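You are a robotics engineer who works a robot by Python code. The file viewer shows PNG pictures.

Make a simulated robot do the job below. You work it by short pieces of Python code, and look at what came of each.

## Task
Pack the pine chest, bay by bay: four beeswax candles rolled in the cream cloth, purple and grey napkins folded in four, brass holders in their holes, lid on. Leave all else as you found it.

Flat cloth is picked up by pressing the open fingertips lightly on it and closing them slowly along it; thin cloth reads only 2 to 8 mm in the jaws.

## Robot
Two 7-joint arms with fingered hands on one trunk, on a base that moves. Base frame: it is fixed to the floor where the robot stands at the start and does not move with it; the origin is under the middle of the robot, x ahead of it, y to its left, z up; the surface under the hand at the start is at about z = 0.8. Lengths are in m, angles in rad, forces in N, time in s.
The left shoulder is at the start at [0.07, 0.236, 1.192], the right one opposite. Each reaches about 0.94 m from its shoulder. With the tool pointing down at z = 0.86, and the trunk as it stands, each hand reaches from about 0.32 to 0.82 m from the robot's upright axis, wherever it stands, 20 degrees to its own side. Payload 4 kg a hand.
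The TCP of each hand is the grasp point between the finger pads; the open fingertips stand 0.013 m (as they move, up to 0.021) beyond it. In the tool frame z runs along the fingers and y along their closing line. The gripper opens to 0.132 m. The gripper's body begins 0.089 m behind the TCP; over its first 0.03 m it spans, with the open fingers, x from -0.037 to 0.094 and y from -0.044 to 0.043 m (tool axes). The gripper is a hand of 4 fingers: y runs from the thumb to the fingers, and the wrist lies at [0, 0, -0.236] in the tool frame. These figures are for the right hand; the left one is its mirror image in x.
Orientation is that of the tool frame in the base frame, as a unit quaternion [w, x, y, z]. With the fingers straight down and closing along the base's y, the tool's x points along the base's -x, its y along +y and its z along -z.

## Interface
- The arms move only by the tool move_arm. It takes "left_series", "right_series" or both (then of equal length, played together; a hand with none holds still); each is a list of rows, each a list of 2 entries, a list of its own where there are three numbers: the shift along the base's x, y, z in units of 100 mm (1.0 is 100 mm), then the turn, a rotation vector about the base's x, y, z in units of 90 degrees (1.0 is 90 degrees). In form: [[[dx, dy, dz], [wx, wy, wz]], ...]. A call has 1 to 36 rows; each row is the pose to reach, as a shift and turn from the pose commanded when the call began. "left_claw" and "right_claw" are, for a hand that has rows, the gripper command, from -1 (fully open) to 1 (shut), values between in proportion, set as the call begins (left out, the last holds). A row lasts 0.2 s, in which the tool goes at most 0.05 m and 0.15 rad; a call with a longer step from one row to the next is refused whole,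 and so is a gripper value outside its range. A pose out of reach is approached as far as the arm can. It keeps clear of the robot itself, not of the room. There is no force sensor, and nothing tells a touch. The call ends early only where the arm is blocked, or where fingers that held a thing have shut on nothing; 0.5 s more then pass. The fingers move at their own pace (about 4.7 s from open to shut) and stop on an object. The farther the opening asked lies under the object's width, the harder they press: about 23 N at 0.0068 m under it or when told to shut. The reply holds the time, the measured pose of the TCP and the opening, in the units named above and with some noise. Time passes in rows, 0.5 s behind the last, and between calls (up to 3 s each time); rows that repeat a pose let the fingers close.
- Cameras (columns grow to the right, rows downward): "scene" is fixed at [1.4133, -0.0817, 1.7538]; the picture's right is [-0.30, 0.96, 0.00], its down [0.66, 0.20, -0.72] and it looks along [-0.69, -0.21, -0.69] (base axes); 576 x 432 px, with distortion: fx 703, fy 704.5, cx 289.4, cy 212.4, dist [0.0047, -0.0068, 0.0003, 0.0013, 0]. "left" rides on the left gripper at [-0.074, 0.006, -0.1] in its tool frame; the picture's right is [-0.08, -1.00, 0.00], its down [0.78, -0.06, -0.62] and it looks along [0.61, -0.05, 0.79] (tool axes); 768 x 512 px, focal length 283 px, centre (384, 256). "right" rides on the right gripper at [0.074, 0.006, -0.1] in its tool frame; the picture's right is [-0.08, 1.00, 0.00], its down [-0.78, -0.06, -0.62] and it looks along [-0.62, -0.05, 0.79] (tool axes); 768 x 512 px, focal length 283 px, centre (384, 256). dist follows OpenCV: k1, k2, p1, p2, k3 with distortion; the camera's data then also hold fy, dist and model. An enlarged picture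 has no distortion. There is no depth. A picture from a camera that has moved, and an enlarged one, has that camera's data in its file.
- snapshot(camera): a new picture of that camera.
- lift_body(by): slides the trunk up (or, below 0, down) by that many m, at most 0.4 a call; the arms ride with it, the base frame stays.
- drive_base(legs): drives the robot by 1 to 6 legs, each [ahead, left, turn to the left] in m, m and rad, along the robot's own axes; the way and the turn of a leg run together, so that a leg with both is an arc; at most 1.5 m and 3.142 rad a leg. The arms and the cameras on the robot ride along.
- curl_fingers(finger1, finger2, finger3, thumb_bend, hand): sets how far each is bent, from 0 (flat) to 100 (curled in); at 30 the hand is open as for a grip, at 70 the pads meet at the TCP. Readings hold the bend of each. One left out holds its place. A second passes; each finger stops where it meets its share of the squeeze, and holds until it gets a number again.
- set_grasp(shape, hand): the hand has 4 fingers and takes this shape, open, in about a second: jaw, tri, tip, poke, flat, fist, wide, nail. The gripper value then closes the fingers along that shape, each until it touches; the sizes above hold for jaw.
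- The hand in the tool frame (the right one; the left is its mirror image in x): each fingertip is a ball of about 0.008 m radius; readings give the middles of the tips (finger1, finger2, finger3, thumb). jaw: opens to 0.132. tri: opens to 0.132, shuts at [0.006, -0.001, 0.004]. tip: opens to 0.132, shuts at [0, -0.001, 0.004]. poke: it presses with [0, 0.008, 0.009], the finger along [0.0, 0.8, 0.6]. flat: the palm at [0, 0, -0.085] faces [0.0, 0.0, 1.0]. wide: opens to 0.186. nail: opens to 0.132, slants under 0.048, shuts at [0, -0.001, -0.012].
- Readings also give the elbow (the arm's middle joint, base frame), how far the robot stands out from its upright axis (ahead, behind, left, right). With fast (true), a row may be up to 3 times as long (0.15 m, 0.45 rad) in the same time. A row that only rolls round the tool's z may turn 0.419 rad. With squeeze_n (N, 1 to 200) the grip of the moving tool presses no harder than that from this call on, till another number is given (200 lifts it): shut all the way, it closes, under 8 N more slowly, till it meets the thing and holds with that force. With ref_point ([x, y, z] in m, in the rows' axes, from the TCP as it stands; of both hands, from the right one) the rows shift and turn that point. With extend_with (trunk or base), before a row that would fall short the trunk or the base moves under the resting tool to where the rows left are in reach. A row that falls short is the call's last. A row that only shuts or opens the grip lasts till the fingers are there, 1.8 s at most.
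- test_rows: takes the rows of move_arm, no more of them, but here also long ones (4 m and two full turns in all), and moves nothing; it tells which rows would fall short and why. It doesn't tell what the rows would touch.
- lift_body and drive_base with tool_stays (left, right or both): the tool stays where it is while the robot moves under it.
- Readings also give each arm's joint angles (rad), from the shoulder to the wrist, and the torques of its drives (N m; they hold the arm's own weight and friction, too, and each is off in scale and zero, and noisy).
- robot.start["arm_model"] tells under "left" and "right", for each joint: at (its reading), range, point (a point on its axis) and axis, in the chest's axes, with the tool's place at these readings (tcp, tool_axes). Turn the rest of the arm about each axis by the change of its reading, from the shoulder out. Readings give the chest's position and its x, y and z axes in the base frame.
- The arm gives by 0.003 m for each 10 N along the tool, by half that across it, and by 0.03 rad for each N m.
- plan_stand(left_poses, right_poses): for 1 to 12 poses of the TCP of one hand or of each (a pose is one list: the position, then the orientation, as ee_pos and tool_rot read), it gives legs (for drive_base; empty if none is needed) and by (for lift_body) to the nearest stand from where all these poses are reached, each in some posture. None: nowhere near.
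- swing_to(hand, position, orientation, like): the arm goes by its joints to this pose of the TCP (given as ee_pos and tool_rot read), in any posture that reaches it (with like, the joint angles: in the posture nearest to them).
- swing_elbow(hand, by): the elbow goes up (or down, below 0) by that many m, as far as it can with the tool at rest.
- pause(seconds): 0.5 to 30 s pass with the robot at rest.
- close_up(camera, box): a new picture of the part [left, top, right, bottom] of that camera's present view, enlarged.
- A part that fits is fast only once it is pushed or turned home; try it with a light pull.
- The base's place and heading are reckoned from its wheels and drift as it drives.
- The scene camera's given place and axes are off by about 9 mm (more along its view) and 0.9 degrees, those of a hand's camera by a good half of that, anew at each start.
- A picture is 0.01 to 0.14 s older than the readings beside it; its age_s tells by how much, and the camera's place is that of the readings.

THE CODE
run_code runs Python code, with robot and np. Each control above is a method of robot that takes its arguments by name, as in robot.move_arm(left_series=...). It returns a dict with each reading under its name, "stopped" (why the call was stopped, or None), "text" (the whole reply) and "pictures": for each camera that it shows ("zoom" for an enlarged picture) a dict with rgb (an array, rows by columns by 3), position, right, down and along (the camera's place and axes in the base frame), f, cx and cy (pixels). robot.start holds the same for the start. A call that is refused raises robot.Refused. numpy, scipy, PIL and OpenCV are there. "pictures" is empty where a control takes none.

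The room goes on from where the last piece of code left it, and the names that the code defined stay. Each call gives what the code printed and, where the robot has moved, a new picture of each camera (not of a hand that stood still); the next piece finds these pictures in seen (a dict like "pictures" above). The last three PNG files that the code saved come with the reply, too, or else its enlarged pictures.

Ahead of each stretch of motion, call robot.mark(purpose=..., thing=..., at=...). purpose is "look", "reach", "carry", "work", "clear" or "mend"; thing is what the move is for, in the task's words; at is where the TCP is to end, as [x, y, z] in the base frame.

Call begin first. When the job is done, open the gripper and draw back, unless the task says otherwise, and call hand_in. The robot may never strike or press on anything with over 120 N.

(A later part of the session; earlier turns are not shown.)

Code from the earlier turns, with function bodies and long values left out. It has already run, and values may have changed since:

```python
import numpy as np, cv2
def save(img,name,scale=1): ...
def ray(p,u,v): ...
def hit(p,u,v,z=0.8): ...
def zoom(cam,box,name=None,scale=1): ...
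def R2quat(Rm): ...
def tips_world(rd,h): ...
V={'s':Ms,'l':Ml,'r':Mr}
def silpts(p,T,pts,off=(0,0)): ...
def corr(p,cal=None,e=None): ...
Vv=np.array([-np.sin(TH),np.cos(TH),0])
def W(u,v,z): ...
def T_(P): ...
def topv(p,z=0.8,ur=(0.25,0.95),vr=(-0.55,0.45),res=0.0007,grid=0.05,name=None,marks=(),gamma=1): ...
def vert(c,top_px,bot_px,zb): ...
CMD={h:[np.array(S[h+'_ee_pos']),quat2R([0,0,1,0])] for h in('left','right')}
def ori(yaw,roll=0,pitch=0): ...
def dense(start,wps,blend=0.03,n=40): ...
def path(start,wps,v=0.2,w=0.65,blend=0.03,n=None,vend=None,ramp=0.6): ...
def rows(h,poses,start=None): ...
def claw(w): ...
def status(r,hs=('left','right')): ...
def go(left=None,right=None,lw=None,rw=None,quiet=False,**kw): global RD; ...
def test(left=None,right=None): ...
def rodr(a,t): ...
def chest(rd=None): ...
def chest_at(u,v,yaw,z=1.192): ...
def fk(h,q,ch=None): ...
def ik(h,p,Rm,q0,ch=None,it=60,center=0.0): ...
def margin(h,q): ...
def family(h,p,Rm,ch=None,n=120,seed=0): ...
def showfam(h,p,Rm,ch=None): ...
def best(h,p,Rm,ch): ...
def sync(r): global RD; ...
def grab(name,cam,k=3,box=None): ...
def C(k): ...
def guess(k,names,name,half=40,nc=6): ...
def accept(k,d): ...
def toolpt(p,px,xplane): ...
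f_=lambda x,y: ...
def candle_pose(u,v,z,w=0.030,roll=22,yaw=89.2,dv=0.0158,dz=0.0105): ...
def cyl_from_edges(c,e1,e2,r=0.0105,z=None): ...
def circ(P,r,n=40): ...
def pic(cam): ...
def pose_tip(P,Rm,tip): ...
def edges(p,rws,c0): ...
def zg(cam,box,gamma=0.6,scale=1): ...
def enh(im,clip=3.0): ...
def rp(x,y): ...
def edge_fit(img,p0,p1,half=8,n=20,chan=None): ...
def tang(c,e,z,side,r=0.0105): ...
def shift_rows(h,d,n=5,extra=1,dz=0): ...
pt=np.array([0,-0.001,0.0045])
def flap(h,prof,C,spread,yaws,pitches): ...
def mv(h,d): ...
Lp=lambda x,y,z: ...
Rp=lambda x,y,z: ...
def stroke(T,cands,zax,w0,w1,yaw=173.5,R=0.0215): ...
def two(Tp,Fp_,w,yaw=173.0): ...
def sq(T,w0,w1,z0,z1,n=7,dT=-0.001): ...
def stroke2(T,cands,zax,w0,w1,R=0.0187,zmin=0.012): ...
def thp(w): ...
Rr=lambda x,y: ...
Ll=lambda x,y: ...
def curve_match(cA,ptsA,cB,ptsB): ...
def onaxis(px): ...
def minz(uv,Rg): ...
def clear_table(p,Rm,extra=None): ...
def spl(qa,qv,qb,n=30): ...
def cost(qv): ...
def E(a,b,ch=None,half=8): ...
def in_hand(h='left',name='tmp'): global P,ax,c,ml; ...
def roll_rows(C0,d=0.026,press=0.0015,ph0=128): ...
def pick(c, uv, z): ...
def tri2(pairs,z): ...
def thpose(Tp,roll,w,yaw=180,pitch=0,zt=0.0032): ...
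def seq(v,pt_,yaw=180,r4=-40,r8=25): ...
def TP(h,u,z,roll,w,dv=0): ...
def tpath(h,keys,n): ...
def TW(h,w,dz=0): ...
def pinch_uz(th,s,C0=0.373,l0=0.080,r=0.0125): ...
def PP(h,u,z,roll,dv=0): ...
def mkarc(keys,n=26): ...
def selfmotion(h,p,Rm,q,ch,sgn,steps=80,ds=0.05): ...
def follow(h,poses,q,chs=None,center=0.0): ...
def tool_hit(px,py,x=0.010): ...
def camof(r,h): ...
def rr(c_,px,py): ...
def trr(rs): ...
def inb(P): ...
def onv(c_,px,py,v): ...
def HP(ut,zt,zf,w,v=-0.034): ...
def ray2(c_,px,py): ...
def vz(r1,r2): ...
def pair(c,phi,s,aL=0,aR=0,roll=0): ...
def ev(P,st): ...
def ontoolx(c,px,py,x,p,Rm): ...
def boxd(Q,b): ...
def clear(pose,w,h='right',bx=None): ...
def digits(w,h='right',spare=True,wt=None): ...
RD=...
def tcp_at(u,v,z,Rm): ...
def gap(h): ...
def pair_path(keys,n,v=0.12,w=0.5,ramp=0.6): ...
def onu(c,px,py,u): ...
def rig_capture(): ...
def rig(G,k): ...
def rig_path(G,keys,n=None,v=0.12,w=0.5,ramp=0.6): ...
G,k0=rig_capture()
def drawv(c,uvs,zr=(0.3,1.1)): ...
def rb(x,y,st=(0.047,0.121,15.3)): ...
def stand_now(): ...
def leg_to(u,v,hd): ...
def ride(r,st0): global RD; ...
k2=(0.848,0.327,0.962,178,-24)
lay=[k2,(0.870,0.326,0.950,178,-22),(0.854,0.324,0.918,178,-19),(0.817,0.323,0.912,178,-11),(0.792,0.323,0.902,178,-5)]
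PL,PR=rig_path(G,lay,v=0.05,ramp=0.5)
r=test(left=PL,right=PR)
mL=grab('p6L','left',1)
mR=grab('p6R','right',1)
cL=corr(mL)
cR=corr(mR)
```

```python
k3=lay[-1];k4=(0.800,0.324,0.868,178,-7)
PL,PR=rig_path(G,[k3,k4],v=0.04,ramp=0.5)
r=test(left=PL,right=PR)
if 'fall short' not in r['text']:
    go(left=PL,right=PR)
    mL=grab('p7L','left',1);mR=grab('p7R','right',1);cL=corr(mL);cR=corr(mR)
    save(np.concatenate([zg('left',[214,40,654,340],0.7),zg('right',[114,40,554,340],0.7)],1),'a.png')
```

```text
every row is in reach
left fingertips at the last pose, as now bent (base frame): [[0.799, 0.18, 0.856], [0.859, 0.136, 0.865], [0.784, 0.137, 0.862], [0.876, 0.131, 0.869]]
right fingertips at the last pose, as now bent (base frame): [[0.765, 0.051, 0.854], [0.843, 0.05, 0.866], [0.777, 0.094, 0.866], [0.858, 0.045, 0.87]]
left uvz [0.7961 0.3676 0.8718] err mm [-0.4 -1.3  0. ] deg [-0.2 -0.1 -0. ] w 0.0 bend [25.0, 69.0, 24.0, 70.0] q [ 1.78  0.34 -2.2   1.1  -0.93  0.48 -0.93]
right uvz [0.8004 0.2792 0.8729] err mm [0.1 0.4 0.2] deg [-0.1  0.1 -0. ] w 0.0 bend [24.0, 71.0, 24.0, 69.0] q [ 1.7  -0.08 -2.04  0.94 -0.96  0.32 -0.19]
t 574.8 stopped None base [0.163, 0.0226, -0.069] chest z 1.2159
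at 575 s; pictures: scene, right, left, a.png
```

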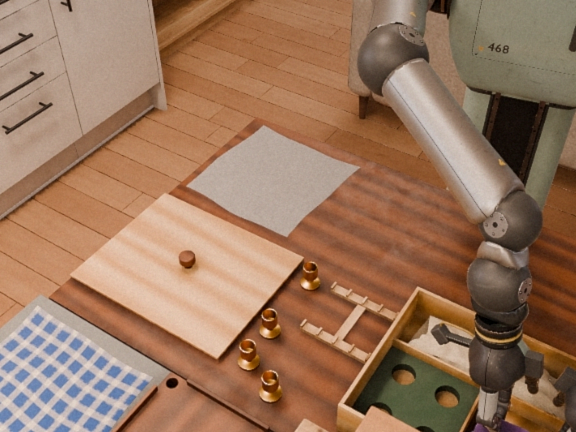

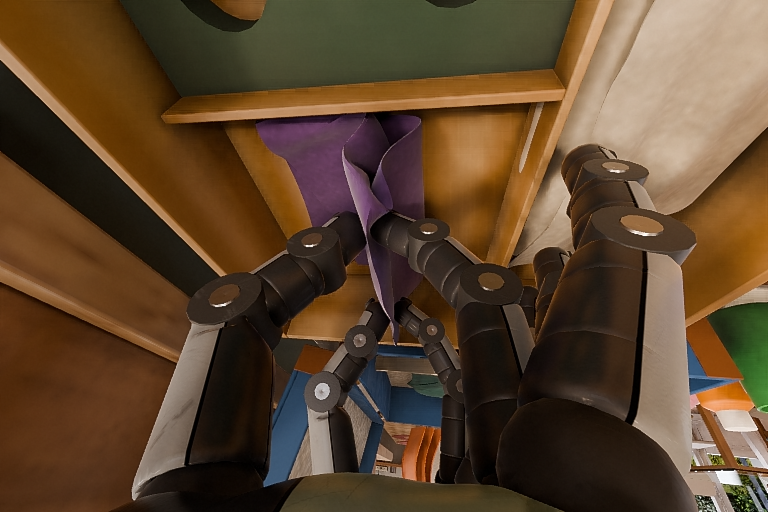

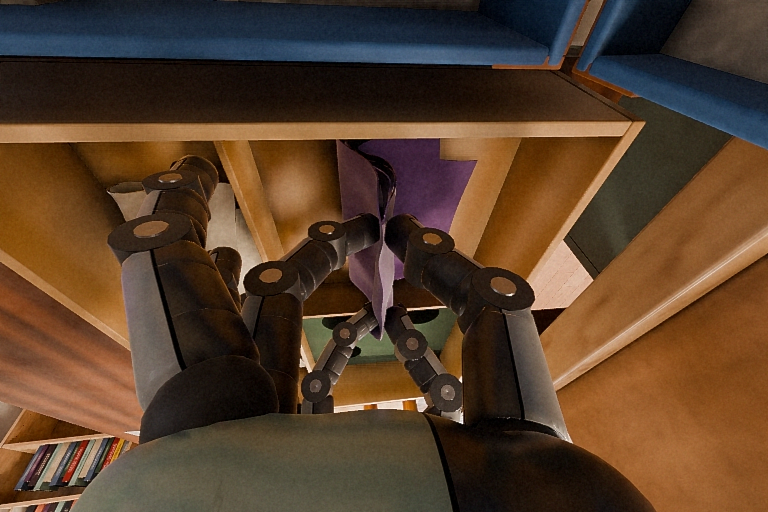

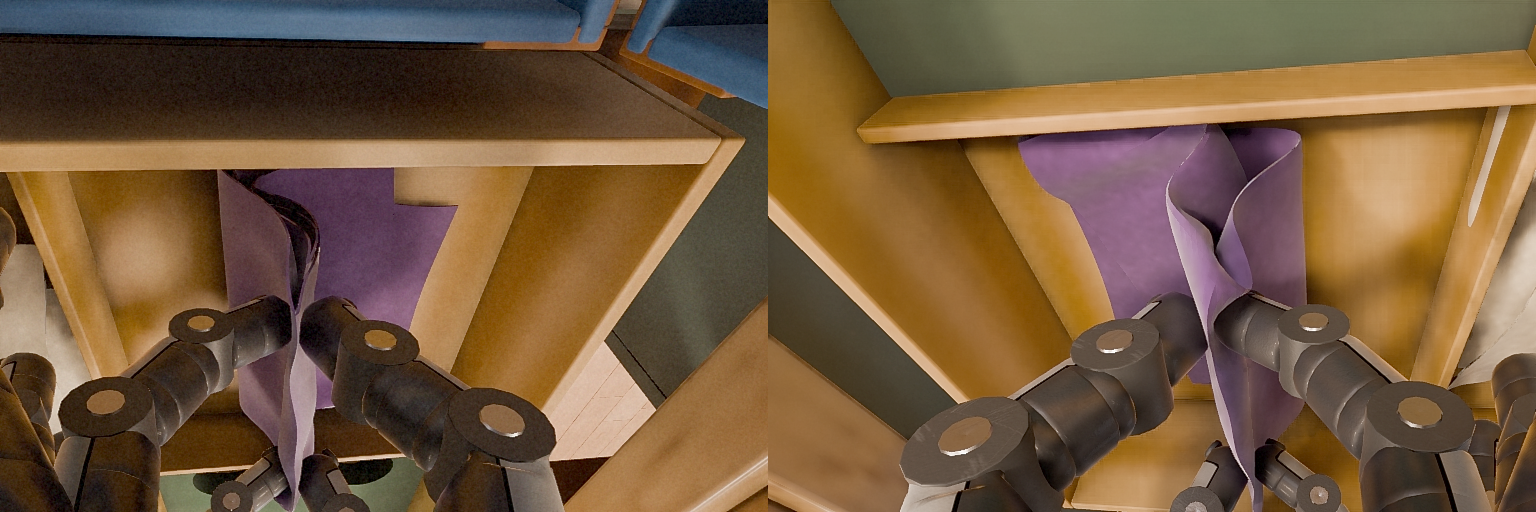

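```python
pL5=corr(V['p5L'])
def onv(c,px,py,v):
    o,d=ray(c,px,py);return T_(o+d*(v-o@Vv)/(d@Vv))
print('blue lid rim',[onv(pL5,*q,0.438).round(3).tolist() for q in [(380,8),(560,75),(767,150)]])
lay=[k4,(0.812,0.325,0.903,178,-10),(0.850,0.326,0.951,178,-18),(0.888,0.326,0.952,178,-22),(0.870,0.325,0.919,178,-18),(0.840,0.325,0.911,178,-11),(0.815,0.325,0.897,178,-6)]
PL,PR=rig_path(G,lay,v=[0.07,0.07,0.05,0.045,0.045,0.045],ramp=0.5)
print(len(PL),'left cam max u',max(T_(p+Rm@np.array([-0.084,0.006,-0.1]))[0] for p,Rm in PL),T_(PL[11][0]+PL[11][1]@np.array([-0.084,0.006,-0.1])))
r=test(left=PL,right=PR)
save(np.zeros((8,8,3),np.uint8),'n.png')
```

```text
blue lid rim [[0.883, 0.438, 0.86], [0.892, 0.438, 0.98], [0.897, 0.438, 1.031]]
24 left cam max u 0.846472853873695 [0.8458 0.4706 1.0295]
every row is in reach
left fingertips at the last pose, as now bent (base frame): [[0.814, 0.177, 0.887], [0.874, 0.133, 0.894], [0.799, 0.134, 0.893], [0.891, 0.128, 0.898]]
right fingertips at the last pose, as now bent (base frame): [[0.779, 0.048, 0.885], [0.857, 0.047, 0.895], [0.792, 0.091, 0.897], [0.873, 0.042, 0.899]]
at 575 s; pictures: scene, n.png
```

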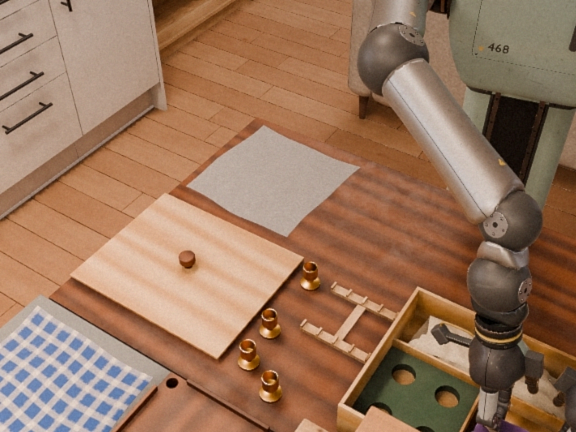

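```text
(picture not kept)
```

```python
robot.mark(purpose='mend',thing='purple napkin',at=[float(x) for x in PR[-1][0]])
go(left=PL,right=PR)
mL=grab('p8L','left',1);mR=grab('p8R','right',1);cL=corr(mL);cR=corr(mR)
save(np.concatenate([zg('left',[214,20,654,320],0.7),zg('right',[114,20,554,320],0.7)],1),'a.png')
```

```text
left uvz [0.8119 0.3686 0.901 ] err mm [ 0.2 -1.3  0.1] deg [-0.1 -0.   0.2] w 0.0 bend [25.0, 69.0, 24.0, 70.0] q [ 1.8   0.27 -2.21  0.98 -1.    0.58 -0.98]
right uvz [0.8158 0.2806 0.9023] err mm [0.3 0.8 0.6] deg [-0.1  0.2 -0.1] w 0.0 bend [24.0, 71.0, 24.0, 69.0] q [ 1.72 -0.12 -2.03  0.81 -1.02  0.41 -0.26]
t 579.9 stopped None base [0.163, 0.0226, -0.069] chest z 1.2158
at 580 s; pictures: scene, right, left, a.png
```

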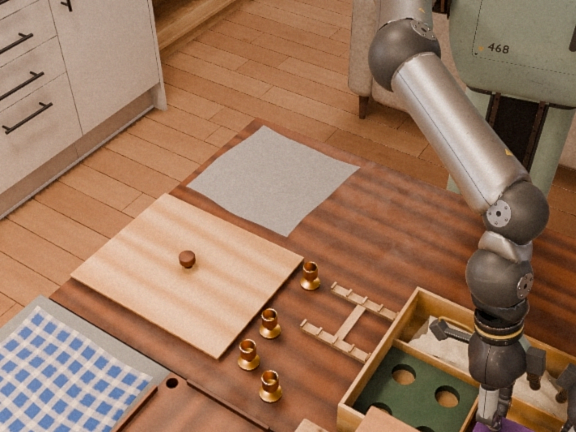

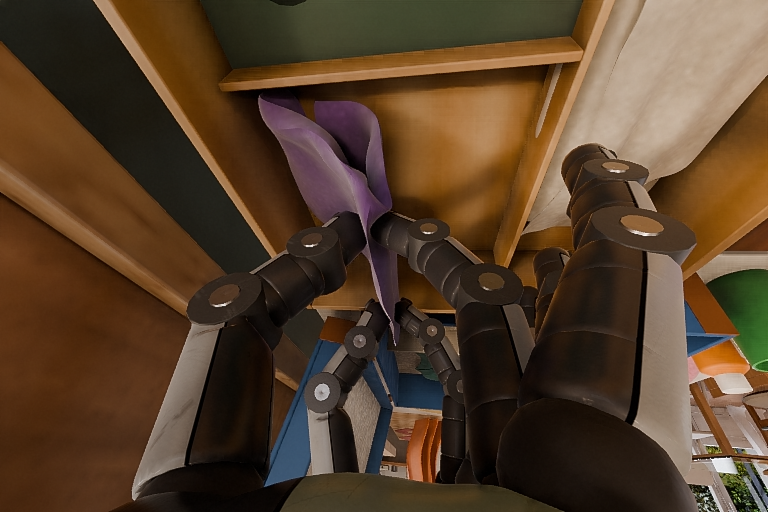

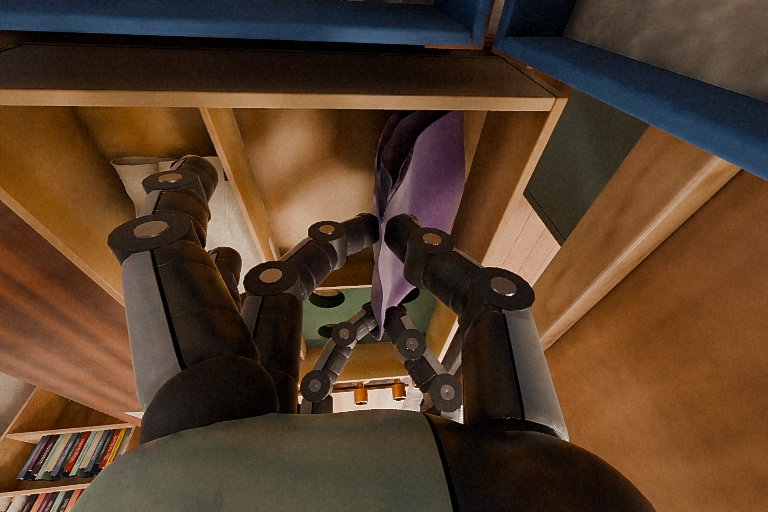

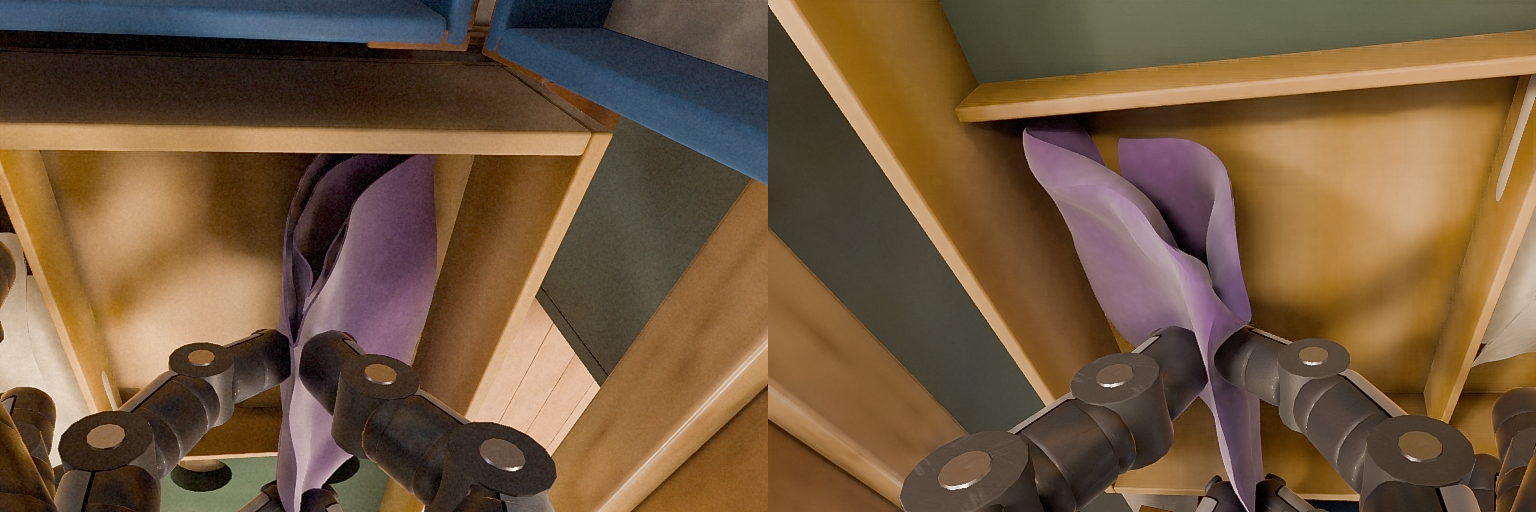

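```python
save(zg('left',[340,90,490,240],0.45,1),'a.png',2)
save(zg('right',[240,70,420,250],0.55,1),'b.png',2)
for z_ in (0.807,0.815,0.825):
    print(z_,[T_(hit(cL,*q,z_)).round(3).tolist() for q in [(463,115),(464,170)]],[T_(hit(cR,*q,z_)).round(3).tolist() for q in [(314,101),(260,96),(298,100)]])
```

```text
0.807 [[0.873, 0.387, 0.807], [0.884, 0.347, 0.807]] [[0.861, 0.263, 0.807], [0.893, 0.258, 0.807], [0.871, 0.262, 0.807]]
0.815 [[0.87, 0.39, 0.815], [0.881, 0.351, 0.815]] [[0.858, 0.26, 0.815], [0.889, 0.255, 0.815], [0.867, 0.259, 0.815]]
0.825 [[0.866, 0.394, 0.825], [0.876, 0.357, 0.825]] [[0.854, 0.256, 0.825], [0.883, 0.251, 0.825], [0.863, 0.255, 0.825]]
at 580 s; pictures: a.png, b.png
```

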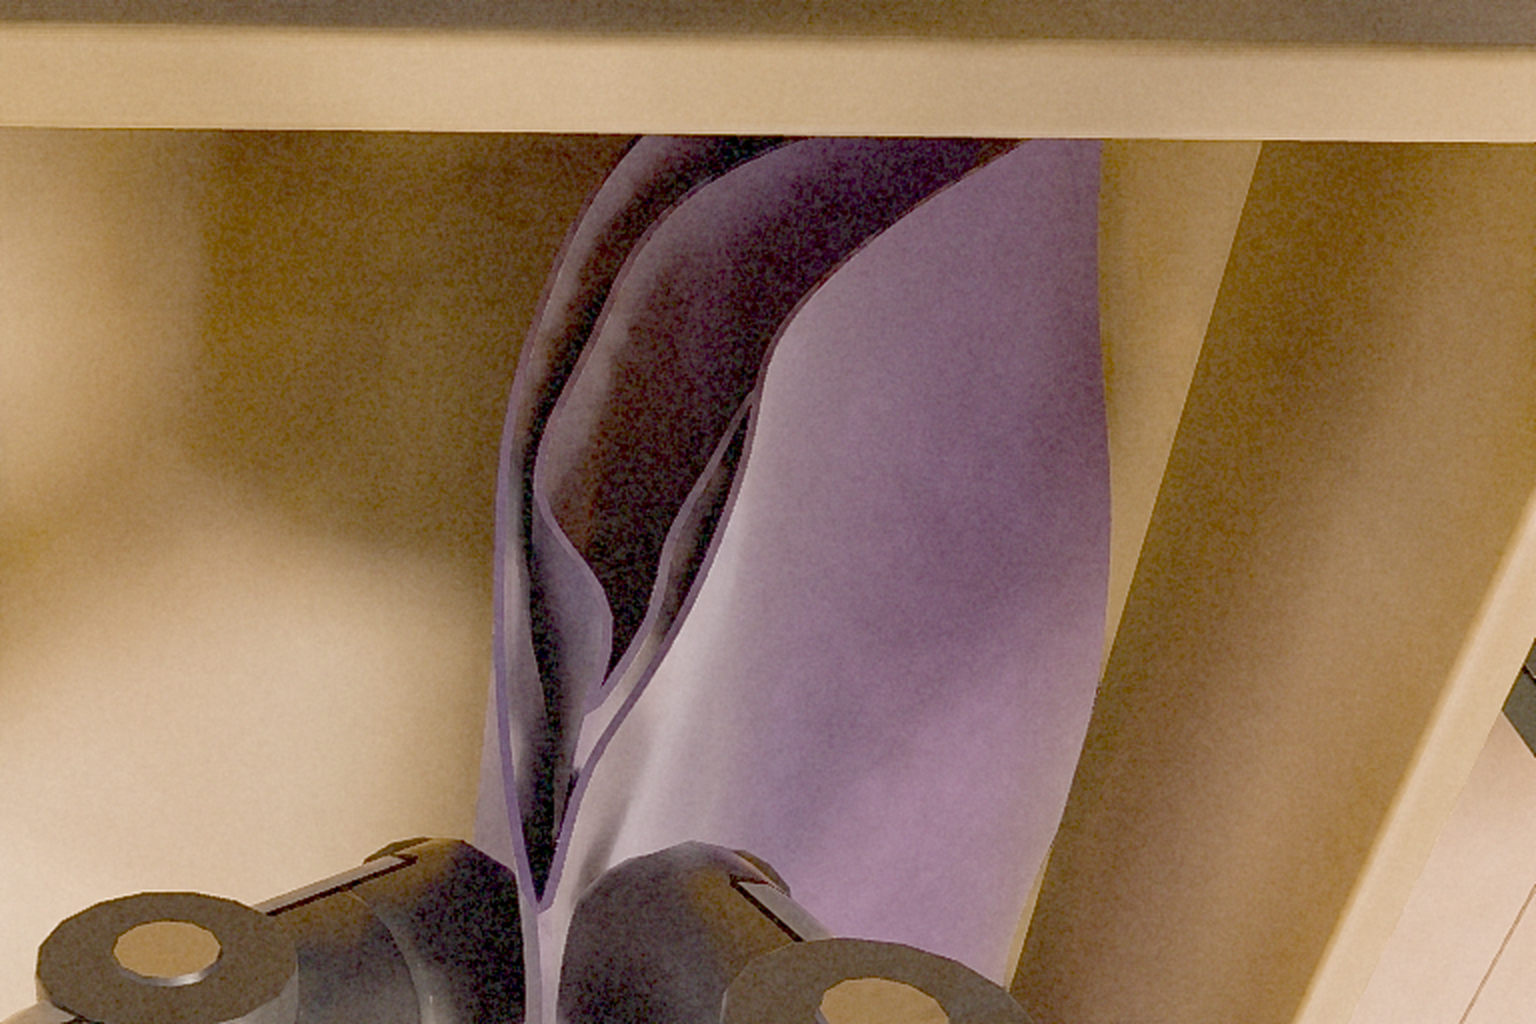

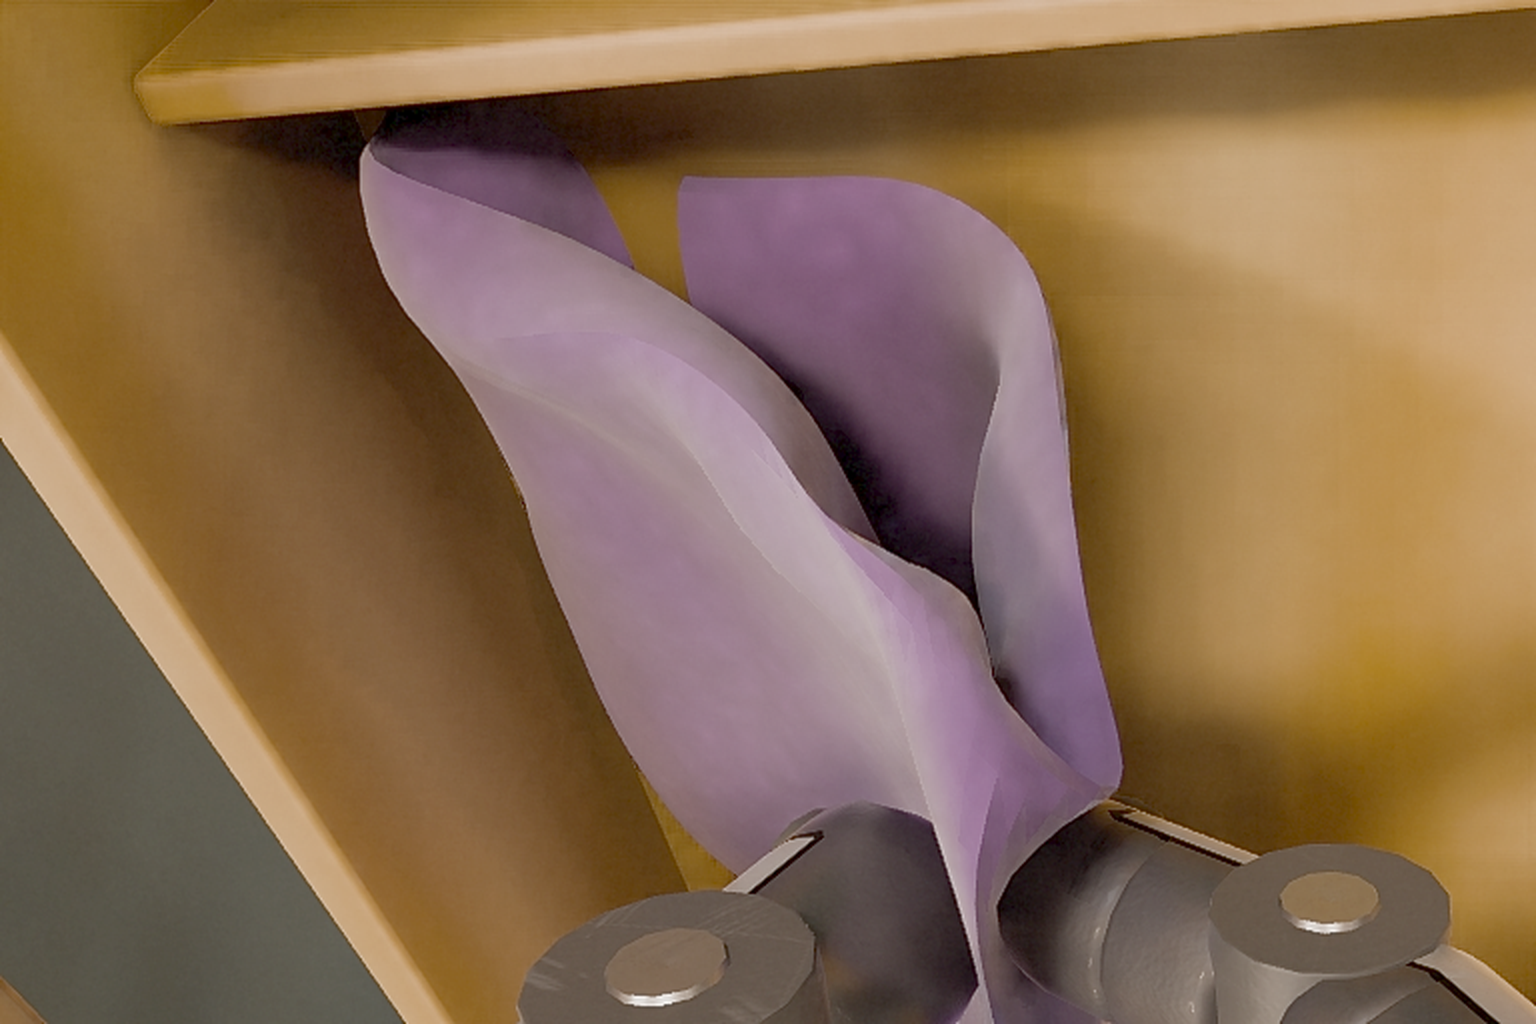

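```python
k5=lay[-1];k6=(0.853,0.325,0.925,178,-18)
lay=[k5,(0.828,0.325,0.935,178,-11),(0.845,0.326,0.959,178,-17),(0.873,0.327,0.952,178,-21),k6]
PL,PR=rig_path(G,lay,v=[0.06,0.06,0.045,0.04],ramp=0.5)
r=test(left=PL,right=PR)
if 'fall short' not in r['text']:
    robot.mark(purpose='mend',thing='purple napkin',at=[float(x) for x in PR[-1][0]])
    go(left=PL,right=PR)
    mL=grab('p9L','left',1);mR=grab('p9R','right',1);cL=corr(mL);cR=corr(mR)
    save(np.concatenate([zg('left',[264,60,504,260],0.55),zg('right',[264,60,504,260],0.6)],1),'a.png')
```

```text
every row is in reach
left fingertips at the last pose, as now bent (base frame): [[0.854, 0.165, 0.897], [0.911, 0.122, 0.919], [0.838, 0.122, 0.903], [0.927, 0.117, 0.927]]
right fingertips at the last pose, as now bent (base frame): [[0.82, 0.036, 0.897], [0.894, 0.037, 0.923], [0.83, 0.08, 0.909], [0.909, 0.031, 0.93]]
left uvz [0.8496 0.3697 0.9281] err mm [ 0.7 -0.2  0.4] deg [-0.3 -0.1  0. ] w 0.0 bend [25.0, 69.0, 24.0, 70.0] q [ 1.83  0.37 -2.12  1.1  -0.88  0.38 -0.96]
right uvz [0.8528 0.28   0.9302] err mm [0.3 0.1 0.2] deg [-0.3 -0.1  0.1] w 0.0 bend [24.0, 71.0, 24.0, 69.0] q [ 1.8  -0.09 -2.07  0.94 -0.94  0.23 -0.21]
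t 583.4 stopped None base [0.163, 0.0226, -0.069] chest z 1.2134
at 584 s; pictures: scene, right, left, a.png
```

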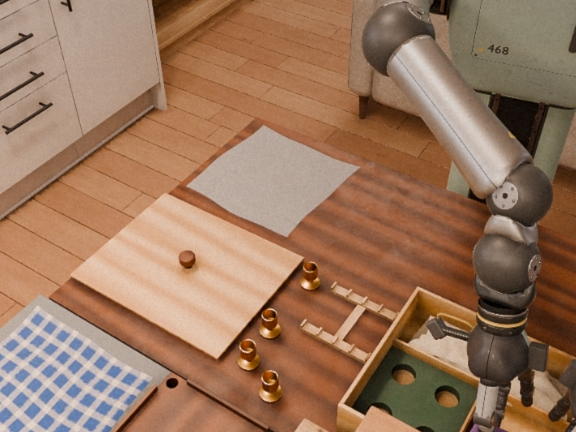

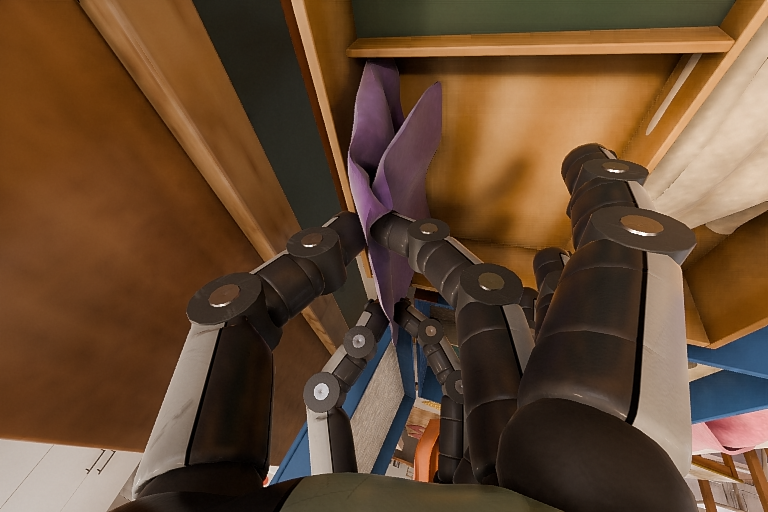

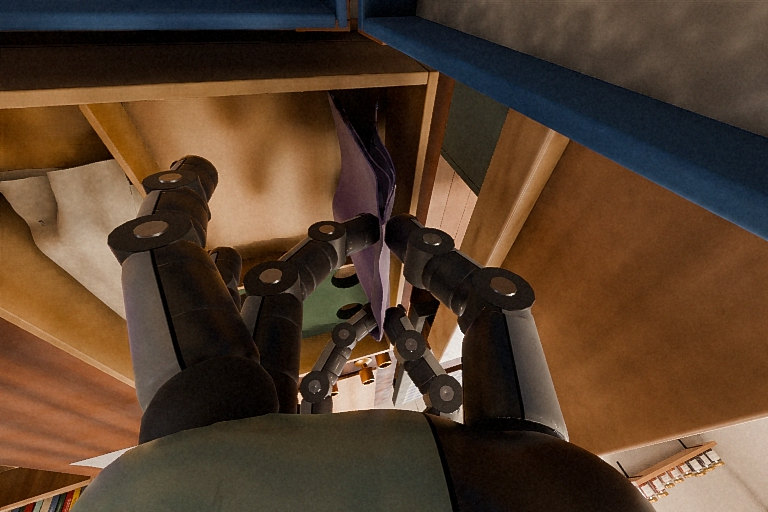

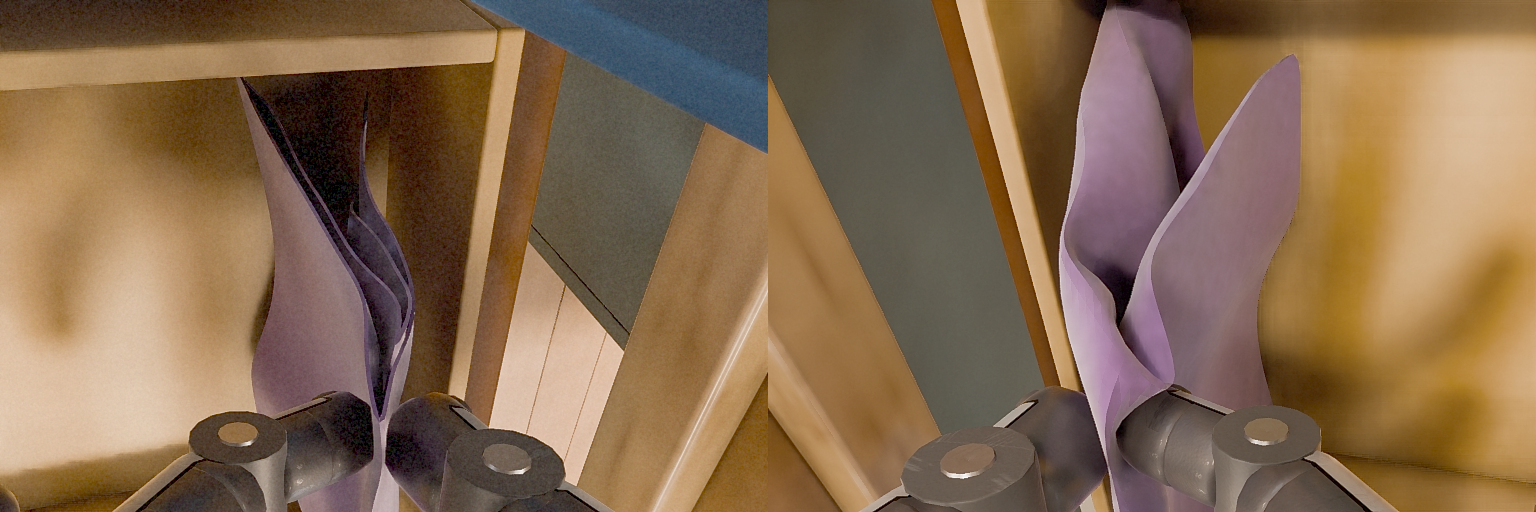

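```python
ims=[zoom('left',[315,80,425,190])['rgb'].astype(float) for _ in range(6)]
save((255*(np.mean(ims,0)/255.)**0.38).astype(np.uint8),'a.png',1.8)
ims=[zoom('right',[335,50,465,180])['rgb'].astype(float) for _ in range(4)]
save((255*(np.mean(ims,0)/255.)**0.5).astype(np.uint8),'b.png',1.6)
```

```text
at 584 s; pictures: a.png, b.png
```

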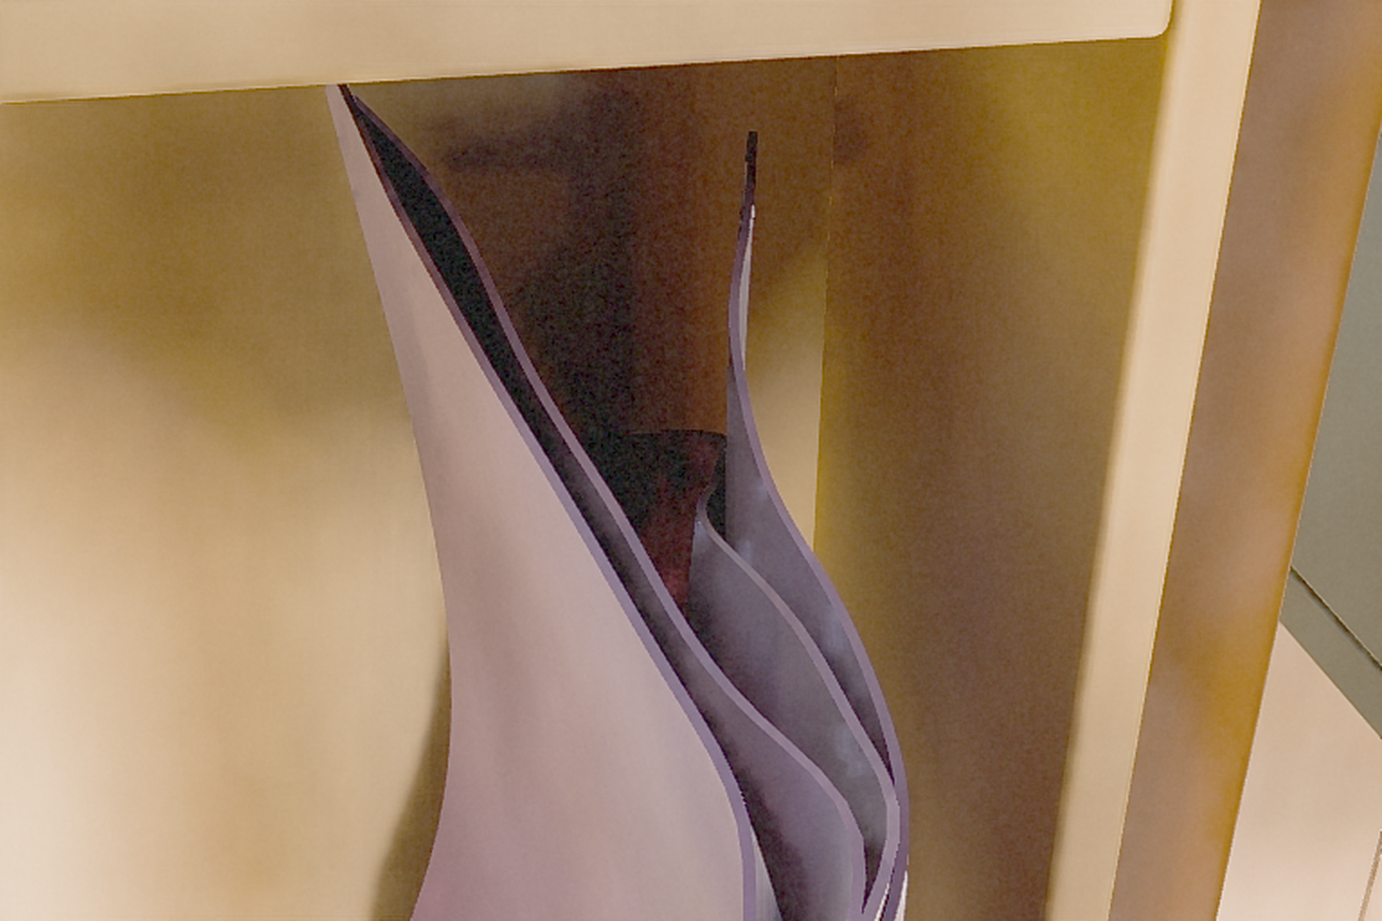

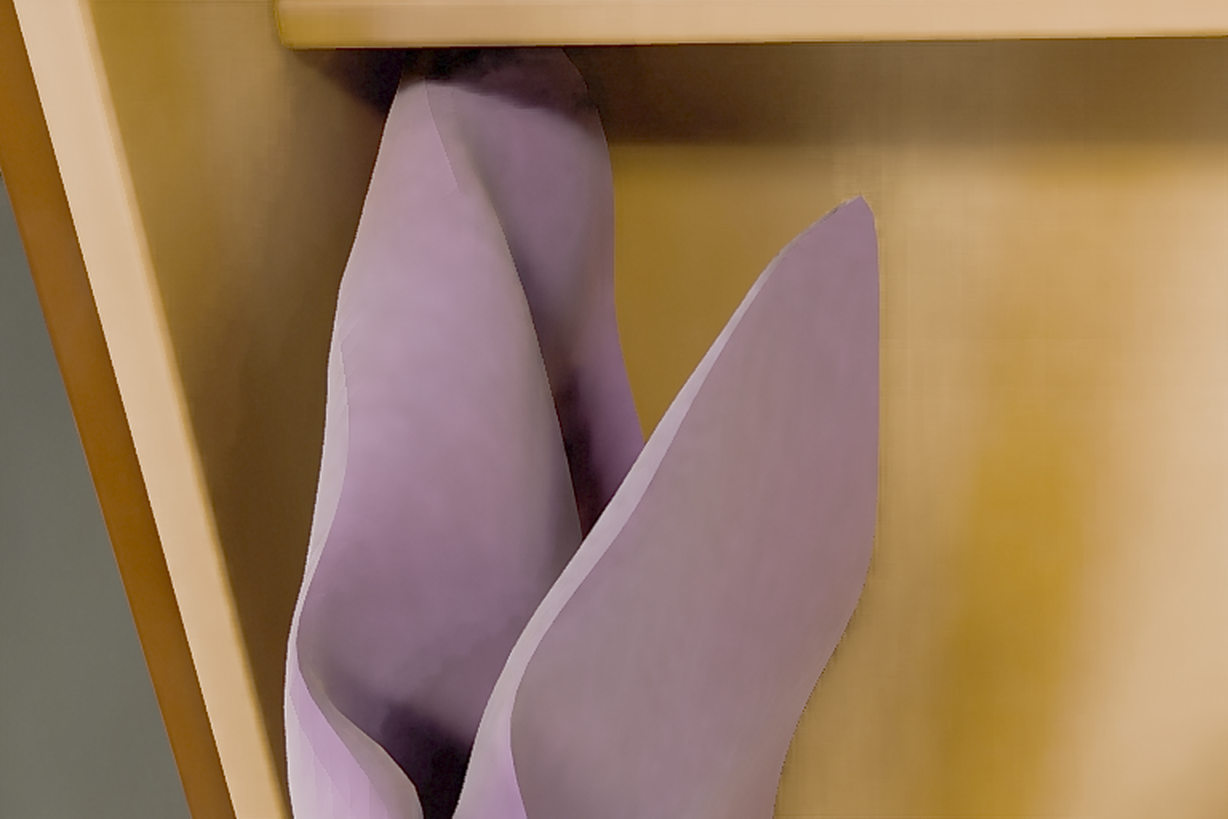

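```python
k7=(0.80,0.322,0.985,178,-4)
PL,PR=rig_path(G,[k6,(0.845,0.324,0.965,178,-13),k7],v=0.08,ramp=0.5)
r=test(left=PL,right=PR)
if 'fall short' not in r['text']:
    robot.mark(purpose='mend',thing='purple napkin',at=[float(x) for x in PR[-1][0]])
    go(left=PL,right=PR)
    mL=grab('p10L','left',1);mR=grab('p10R','right',1);cL=corr(mL);cR=corr(mR)
    save(np.concatenate([zg('left',[264,60,504,260],0.55),zg('right',[264,60,504,260],0.6)],1),'a.png')
    save(zg('scene',[456,332,576,432],0.8,1),'b.png',1.5)
```

```text
every row is in reach
left fingertips at the last pose, as now bent (base frame): [[0.798, 0.178, 0.978], [0.858, 0.134, 0.982], [0.784, 0.135, 0.984], [0.875, 0.129, 0.986]]
right fingertips at the last pose, as now bent (base frame): [[0.764, 0.05, 0.975], [0.842, 0.048, 0.983], [0.777, 0.092, 0.988], [0.858, 0.043, 0.986]]
left uvz [0.7968 0.3662 0.9888] err mm [ 0.1 -0.6 -0.2] deg [0.  0.  0.2] w 0.0 bend [25.0, 69.0, 24.0, 70.0] q [ 1.97  0.26 -2.22  1.02 -1.13  0.71 -1.  ]
right uvz [0.8009 0.2768 0.99  ] err mm [ 0.3 -0.1  0.4] deg [-0.1  0.   0. ] w 0.0 bend [24.0, 71.0, 24.0, 69.0] q [ 1.88 -0.1  -2.    0.88 -1.13  0.53 -0.24]
t 586.2 stopped None base [0.163, 0.0226, -0.069] chest z 1.2138
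at 587 s; pictures: scene, right, left, a.png, b.png
```

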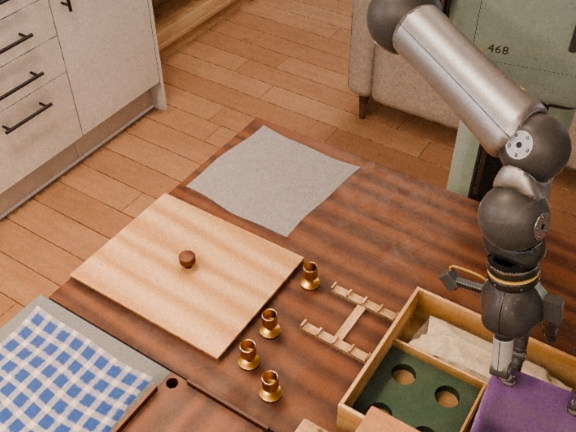

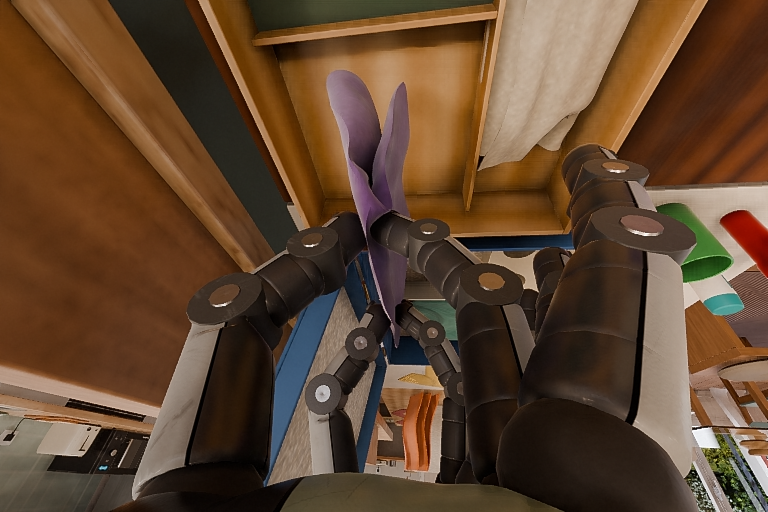

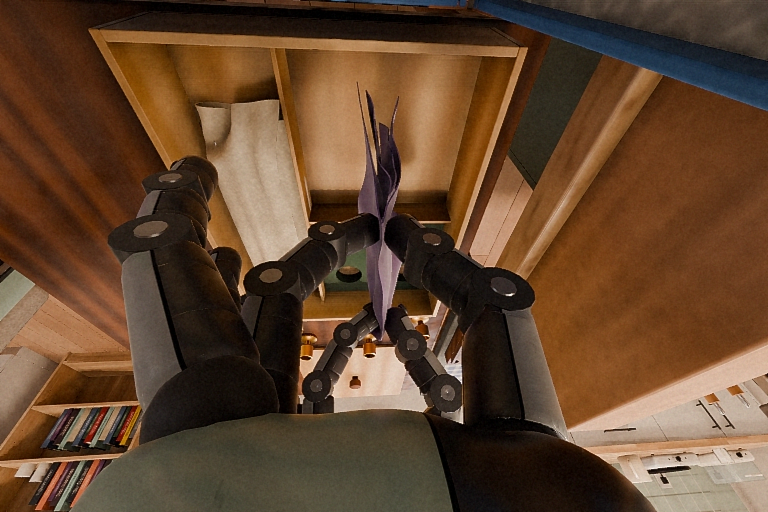

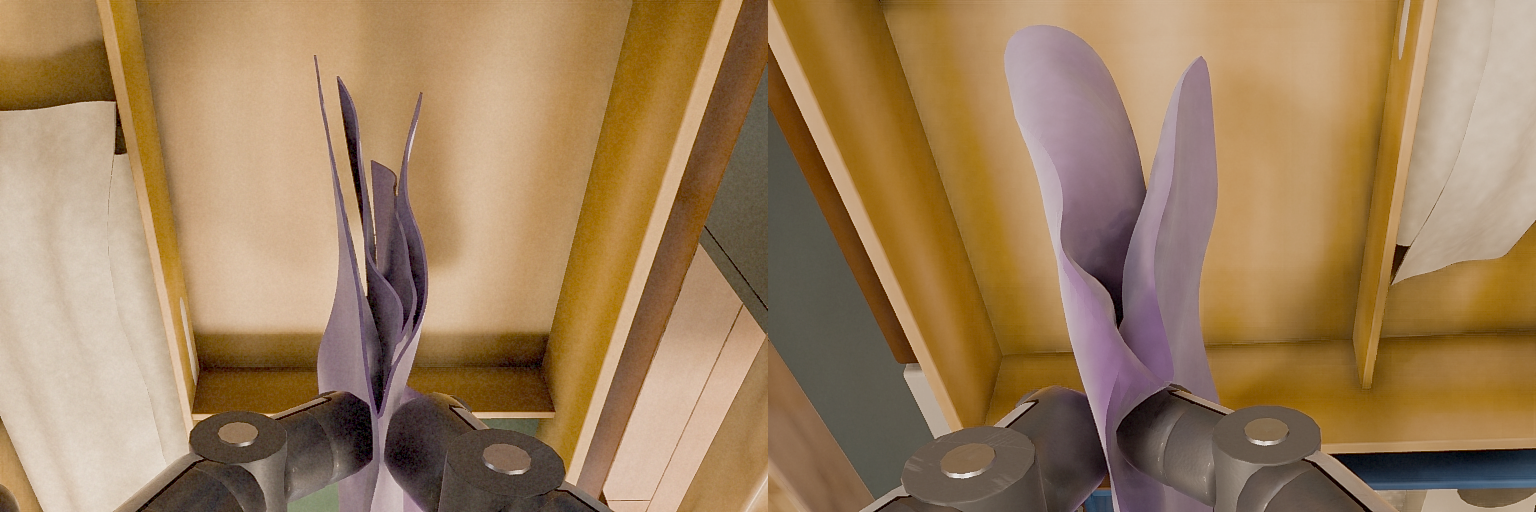

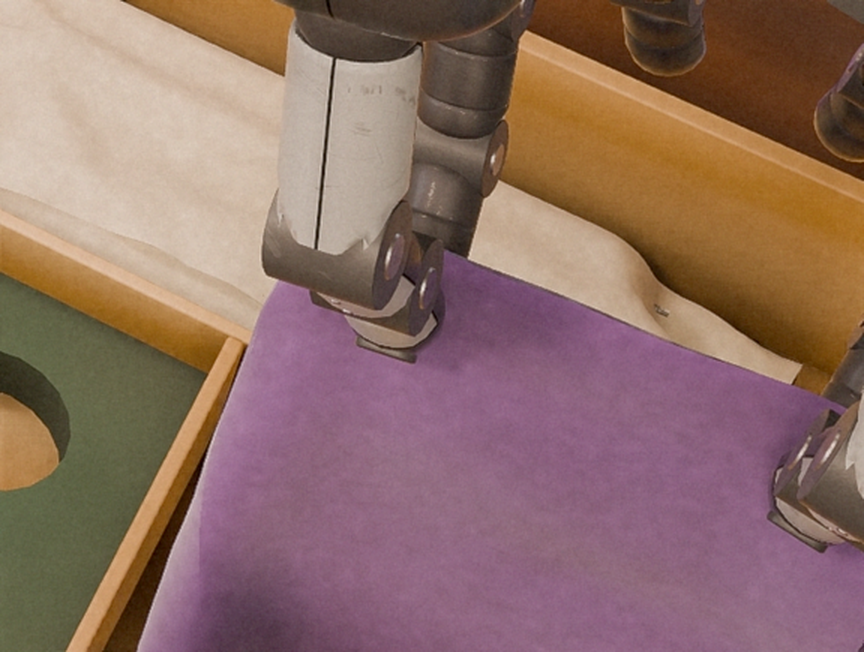

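```python
c9=corr(V['p9L'])
print('hem',T_(hit(c9,374,131.9,0.807)),T_(hit(c9,362.1,131.6,0.806)),'outer far',[T_(hit(c9,377.3,95.8,z)).round(4) for z in (0.812,0.817)],'near',T_(hit(c9,327.5,90,0.812)))
pLp=CMD['left'][0]+CMD['left'][1]@pt
for n,q,zs_ in [('near outer',(358,82),(0.868,0.873)),('near inner',(365,90),(0.865,0.875)),('far outer',(399,96),(0.872,0.878)),('inner far',(379,123),(0.84,0.845,0.85))]:
    print(n,[T_(hit(cL,*q,z)).round(3).tolist() for z in zs_])
for n,q,zs_ in [('near spine',(403,82),(0.868,0.873)),('far spine',(338,70),(0.862,0.868,0.875))]:
    print(n,[T_(hit(cR,*q,z)).round(3).tolist() for z in zs_])
save(np.zeros((8,8,3),np.uint8),'n.png')
```

```text
hem [0.8799 0.3618 0.807 ] [0.8707 0.3624 0.806 ] outer far [array([0.8804, 0.3891, 0.812 ]), array([0.8788, 0.3909, 0.817 ])] near [0.8463 0.3946 0.812 ]
near outer [[0.786, 0.395, 0.868], [0.786, 0.397, 0.873]]
near inner [[0.79, 0.39, 0.865], [0.79, 0.393, 0.875]]
far outer [[0.814, 0.389, 0.872], [0.813, 0.391, 0.878]]
inner far [[0.802, 0.357, 0.84], [0.802, 0.359, 0.845], [0.802, 0.361, 0.85]]
near spine [[0.79, 0.264, 0.868], [0.79, 0.262, 0.873]]
far spine [[0.832, 0.255, 0.862], [0.831, 0.253, 0.868], [0.829, 0.251, 0.875]]
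at 587 s; pictures: n.png
```

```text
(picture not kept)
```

```python
lay=[k7,(0.850,0.325,0.968,178,-15),(0.872,0.326,0.945,178,-19),(0.869,0.326,0.919,178,-18),(0.840,0.326,0.911,178,-11),(0.815,0.326,0.897,178,-6),(0.792,0.326,0.872,178,-3),(0.778,0.326,0.851,178,0)]
PL,PR=rig_path(G,lay,v=[0.07,0.06,0.05,0.045,0.045,0.045,0.045],ramp=0.5)
print(len(PL))
r=test(left=PL,right=PR)
if 'fall short' not in r['text']:
    robot.mark(purpose='carry',thing='purple napkin',at=[float(x) for x in PR[-1][0]])
    go(left=PL,right=PR)
    mL=grab('p11L','left',1);mR=grab('p11R','right',1);cL=corr(mL);cR=corr(mR)
    save(np.concatenate([zg('left',[214,60,654,360],0.6),zg('right',[114,60,554,360],0.65)],1),'a.png')
    for h in CMD: print([T_(t).round(3).tolist() for t in tips_world(RD,h)])
```

```text
25
every row is in reach
left fingertips at the last pose, as now bent (base frame): [[0.778, 0.188, 0.849], [0.838, 0.144, 0.849], [0.764, 0.145, 0.856], [0.855, 0.139, 0.851]]
right fingertips at the last pose, as now bent (base frame): [[0.744, 0.06, 0.847], [0.822, 0.058, 0.849], [0.757, 0.102, 0.859], [0.838, 0.053, 0.851]]
left uvz [0.7751 0.3698 0.8557] err mm [ 0.  -1.1  0.4] deg [-0.1 -0.   0. ] w 0.0 bend [25.0, 69.0, 24.0, 70.0] q [ 1.75  0.28 -2.22  1.01 -1.03  0.59 -0.98]
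right uvz [0.7793 0.2808 0.8552] err mm [ 0.4 -0.1 -0.3] deg [-0.1 -0.2  0.2] w 0.0 bend [24.0, 71.0, 24.0, 70.0] q [ 1.65 -0.11 -2.02  0.85 -1.01  0.42 -0.24]
t 592.0 stopped None base [0.163, 0.0226, -0.069] chest z 1.2138
[[0.695, 0.395, 0.85], [0.766, 0.369, 0.85], [0.694, 0.349, 0.857], [0.784, 0.369, 0.851]]
[[0.698, 0.262, 0.847], [0.774, 0.282, 0.85], [0.7, 0.306, 0.858], [0.791, 0.282, 0.851]]
at 594 s; pictures: scene, right, left, a.png
```

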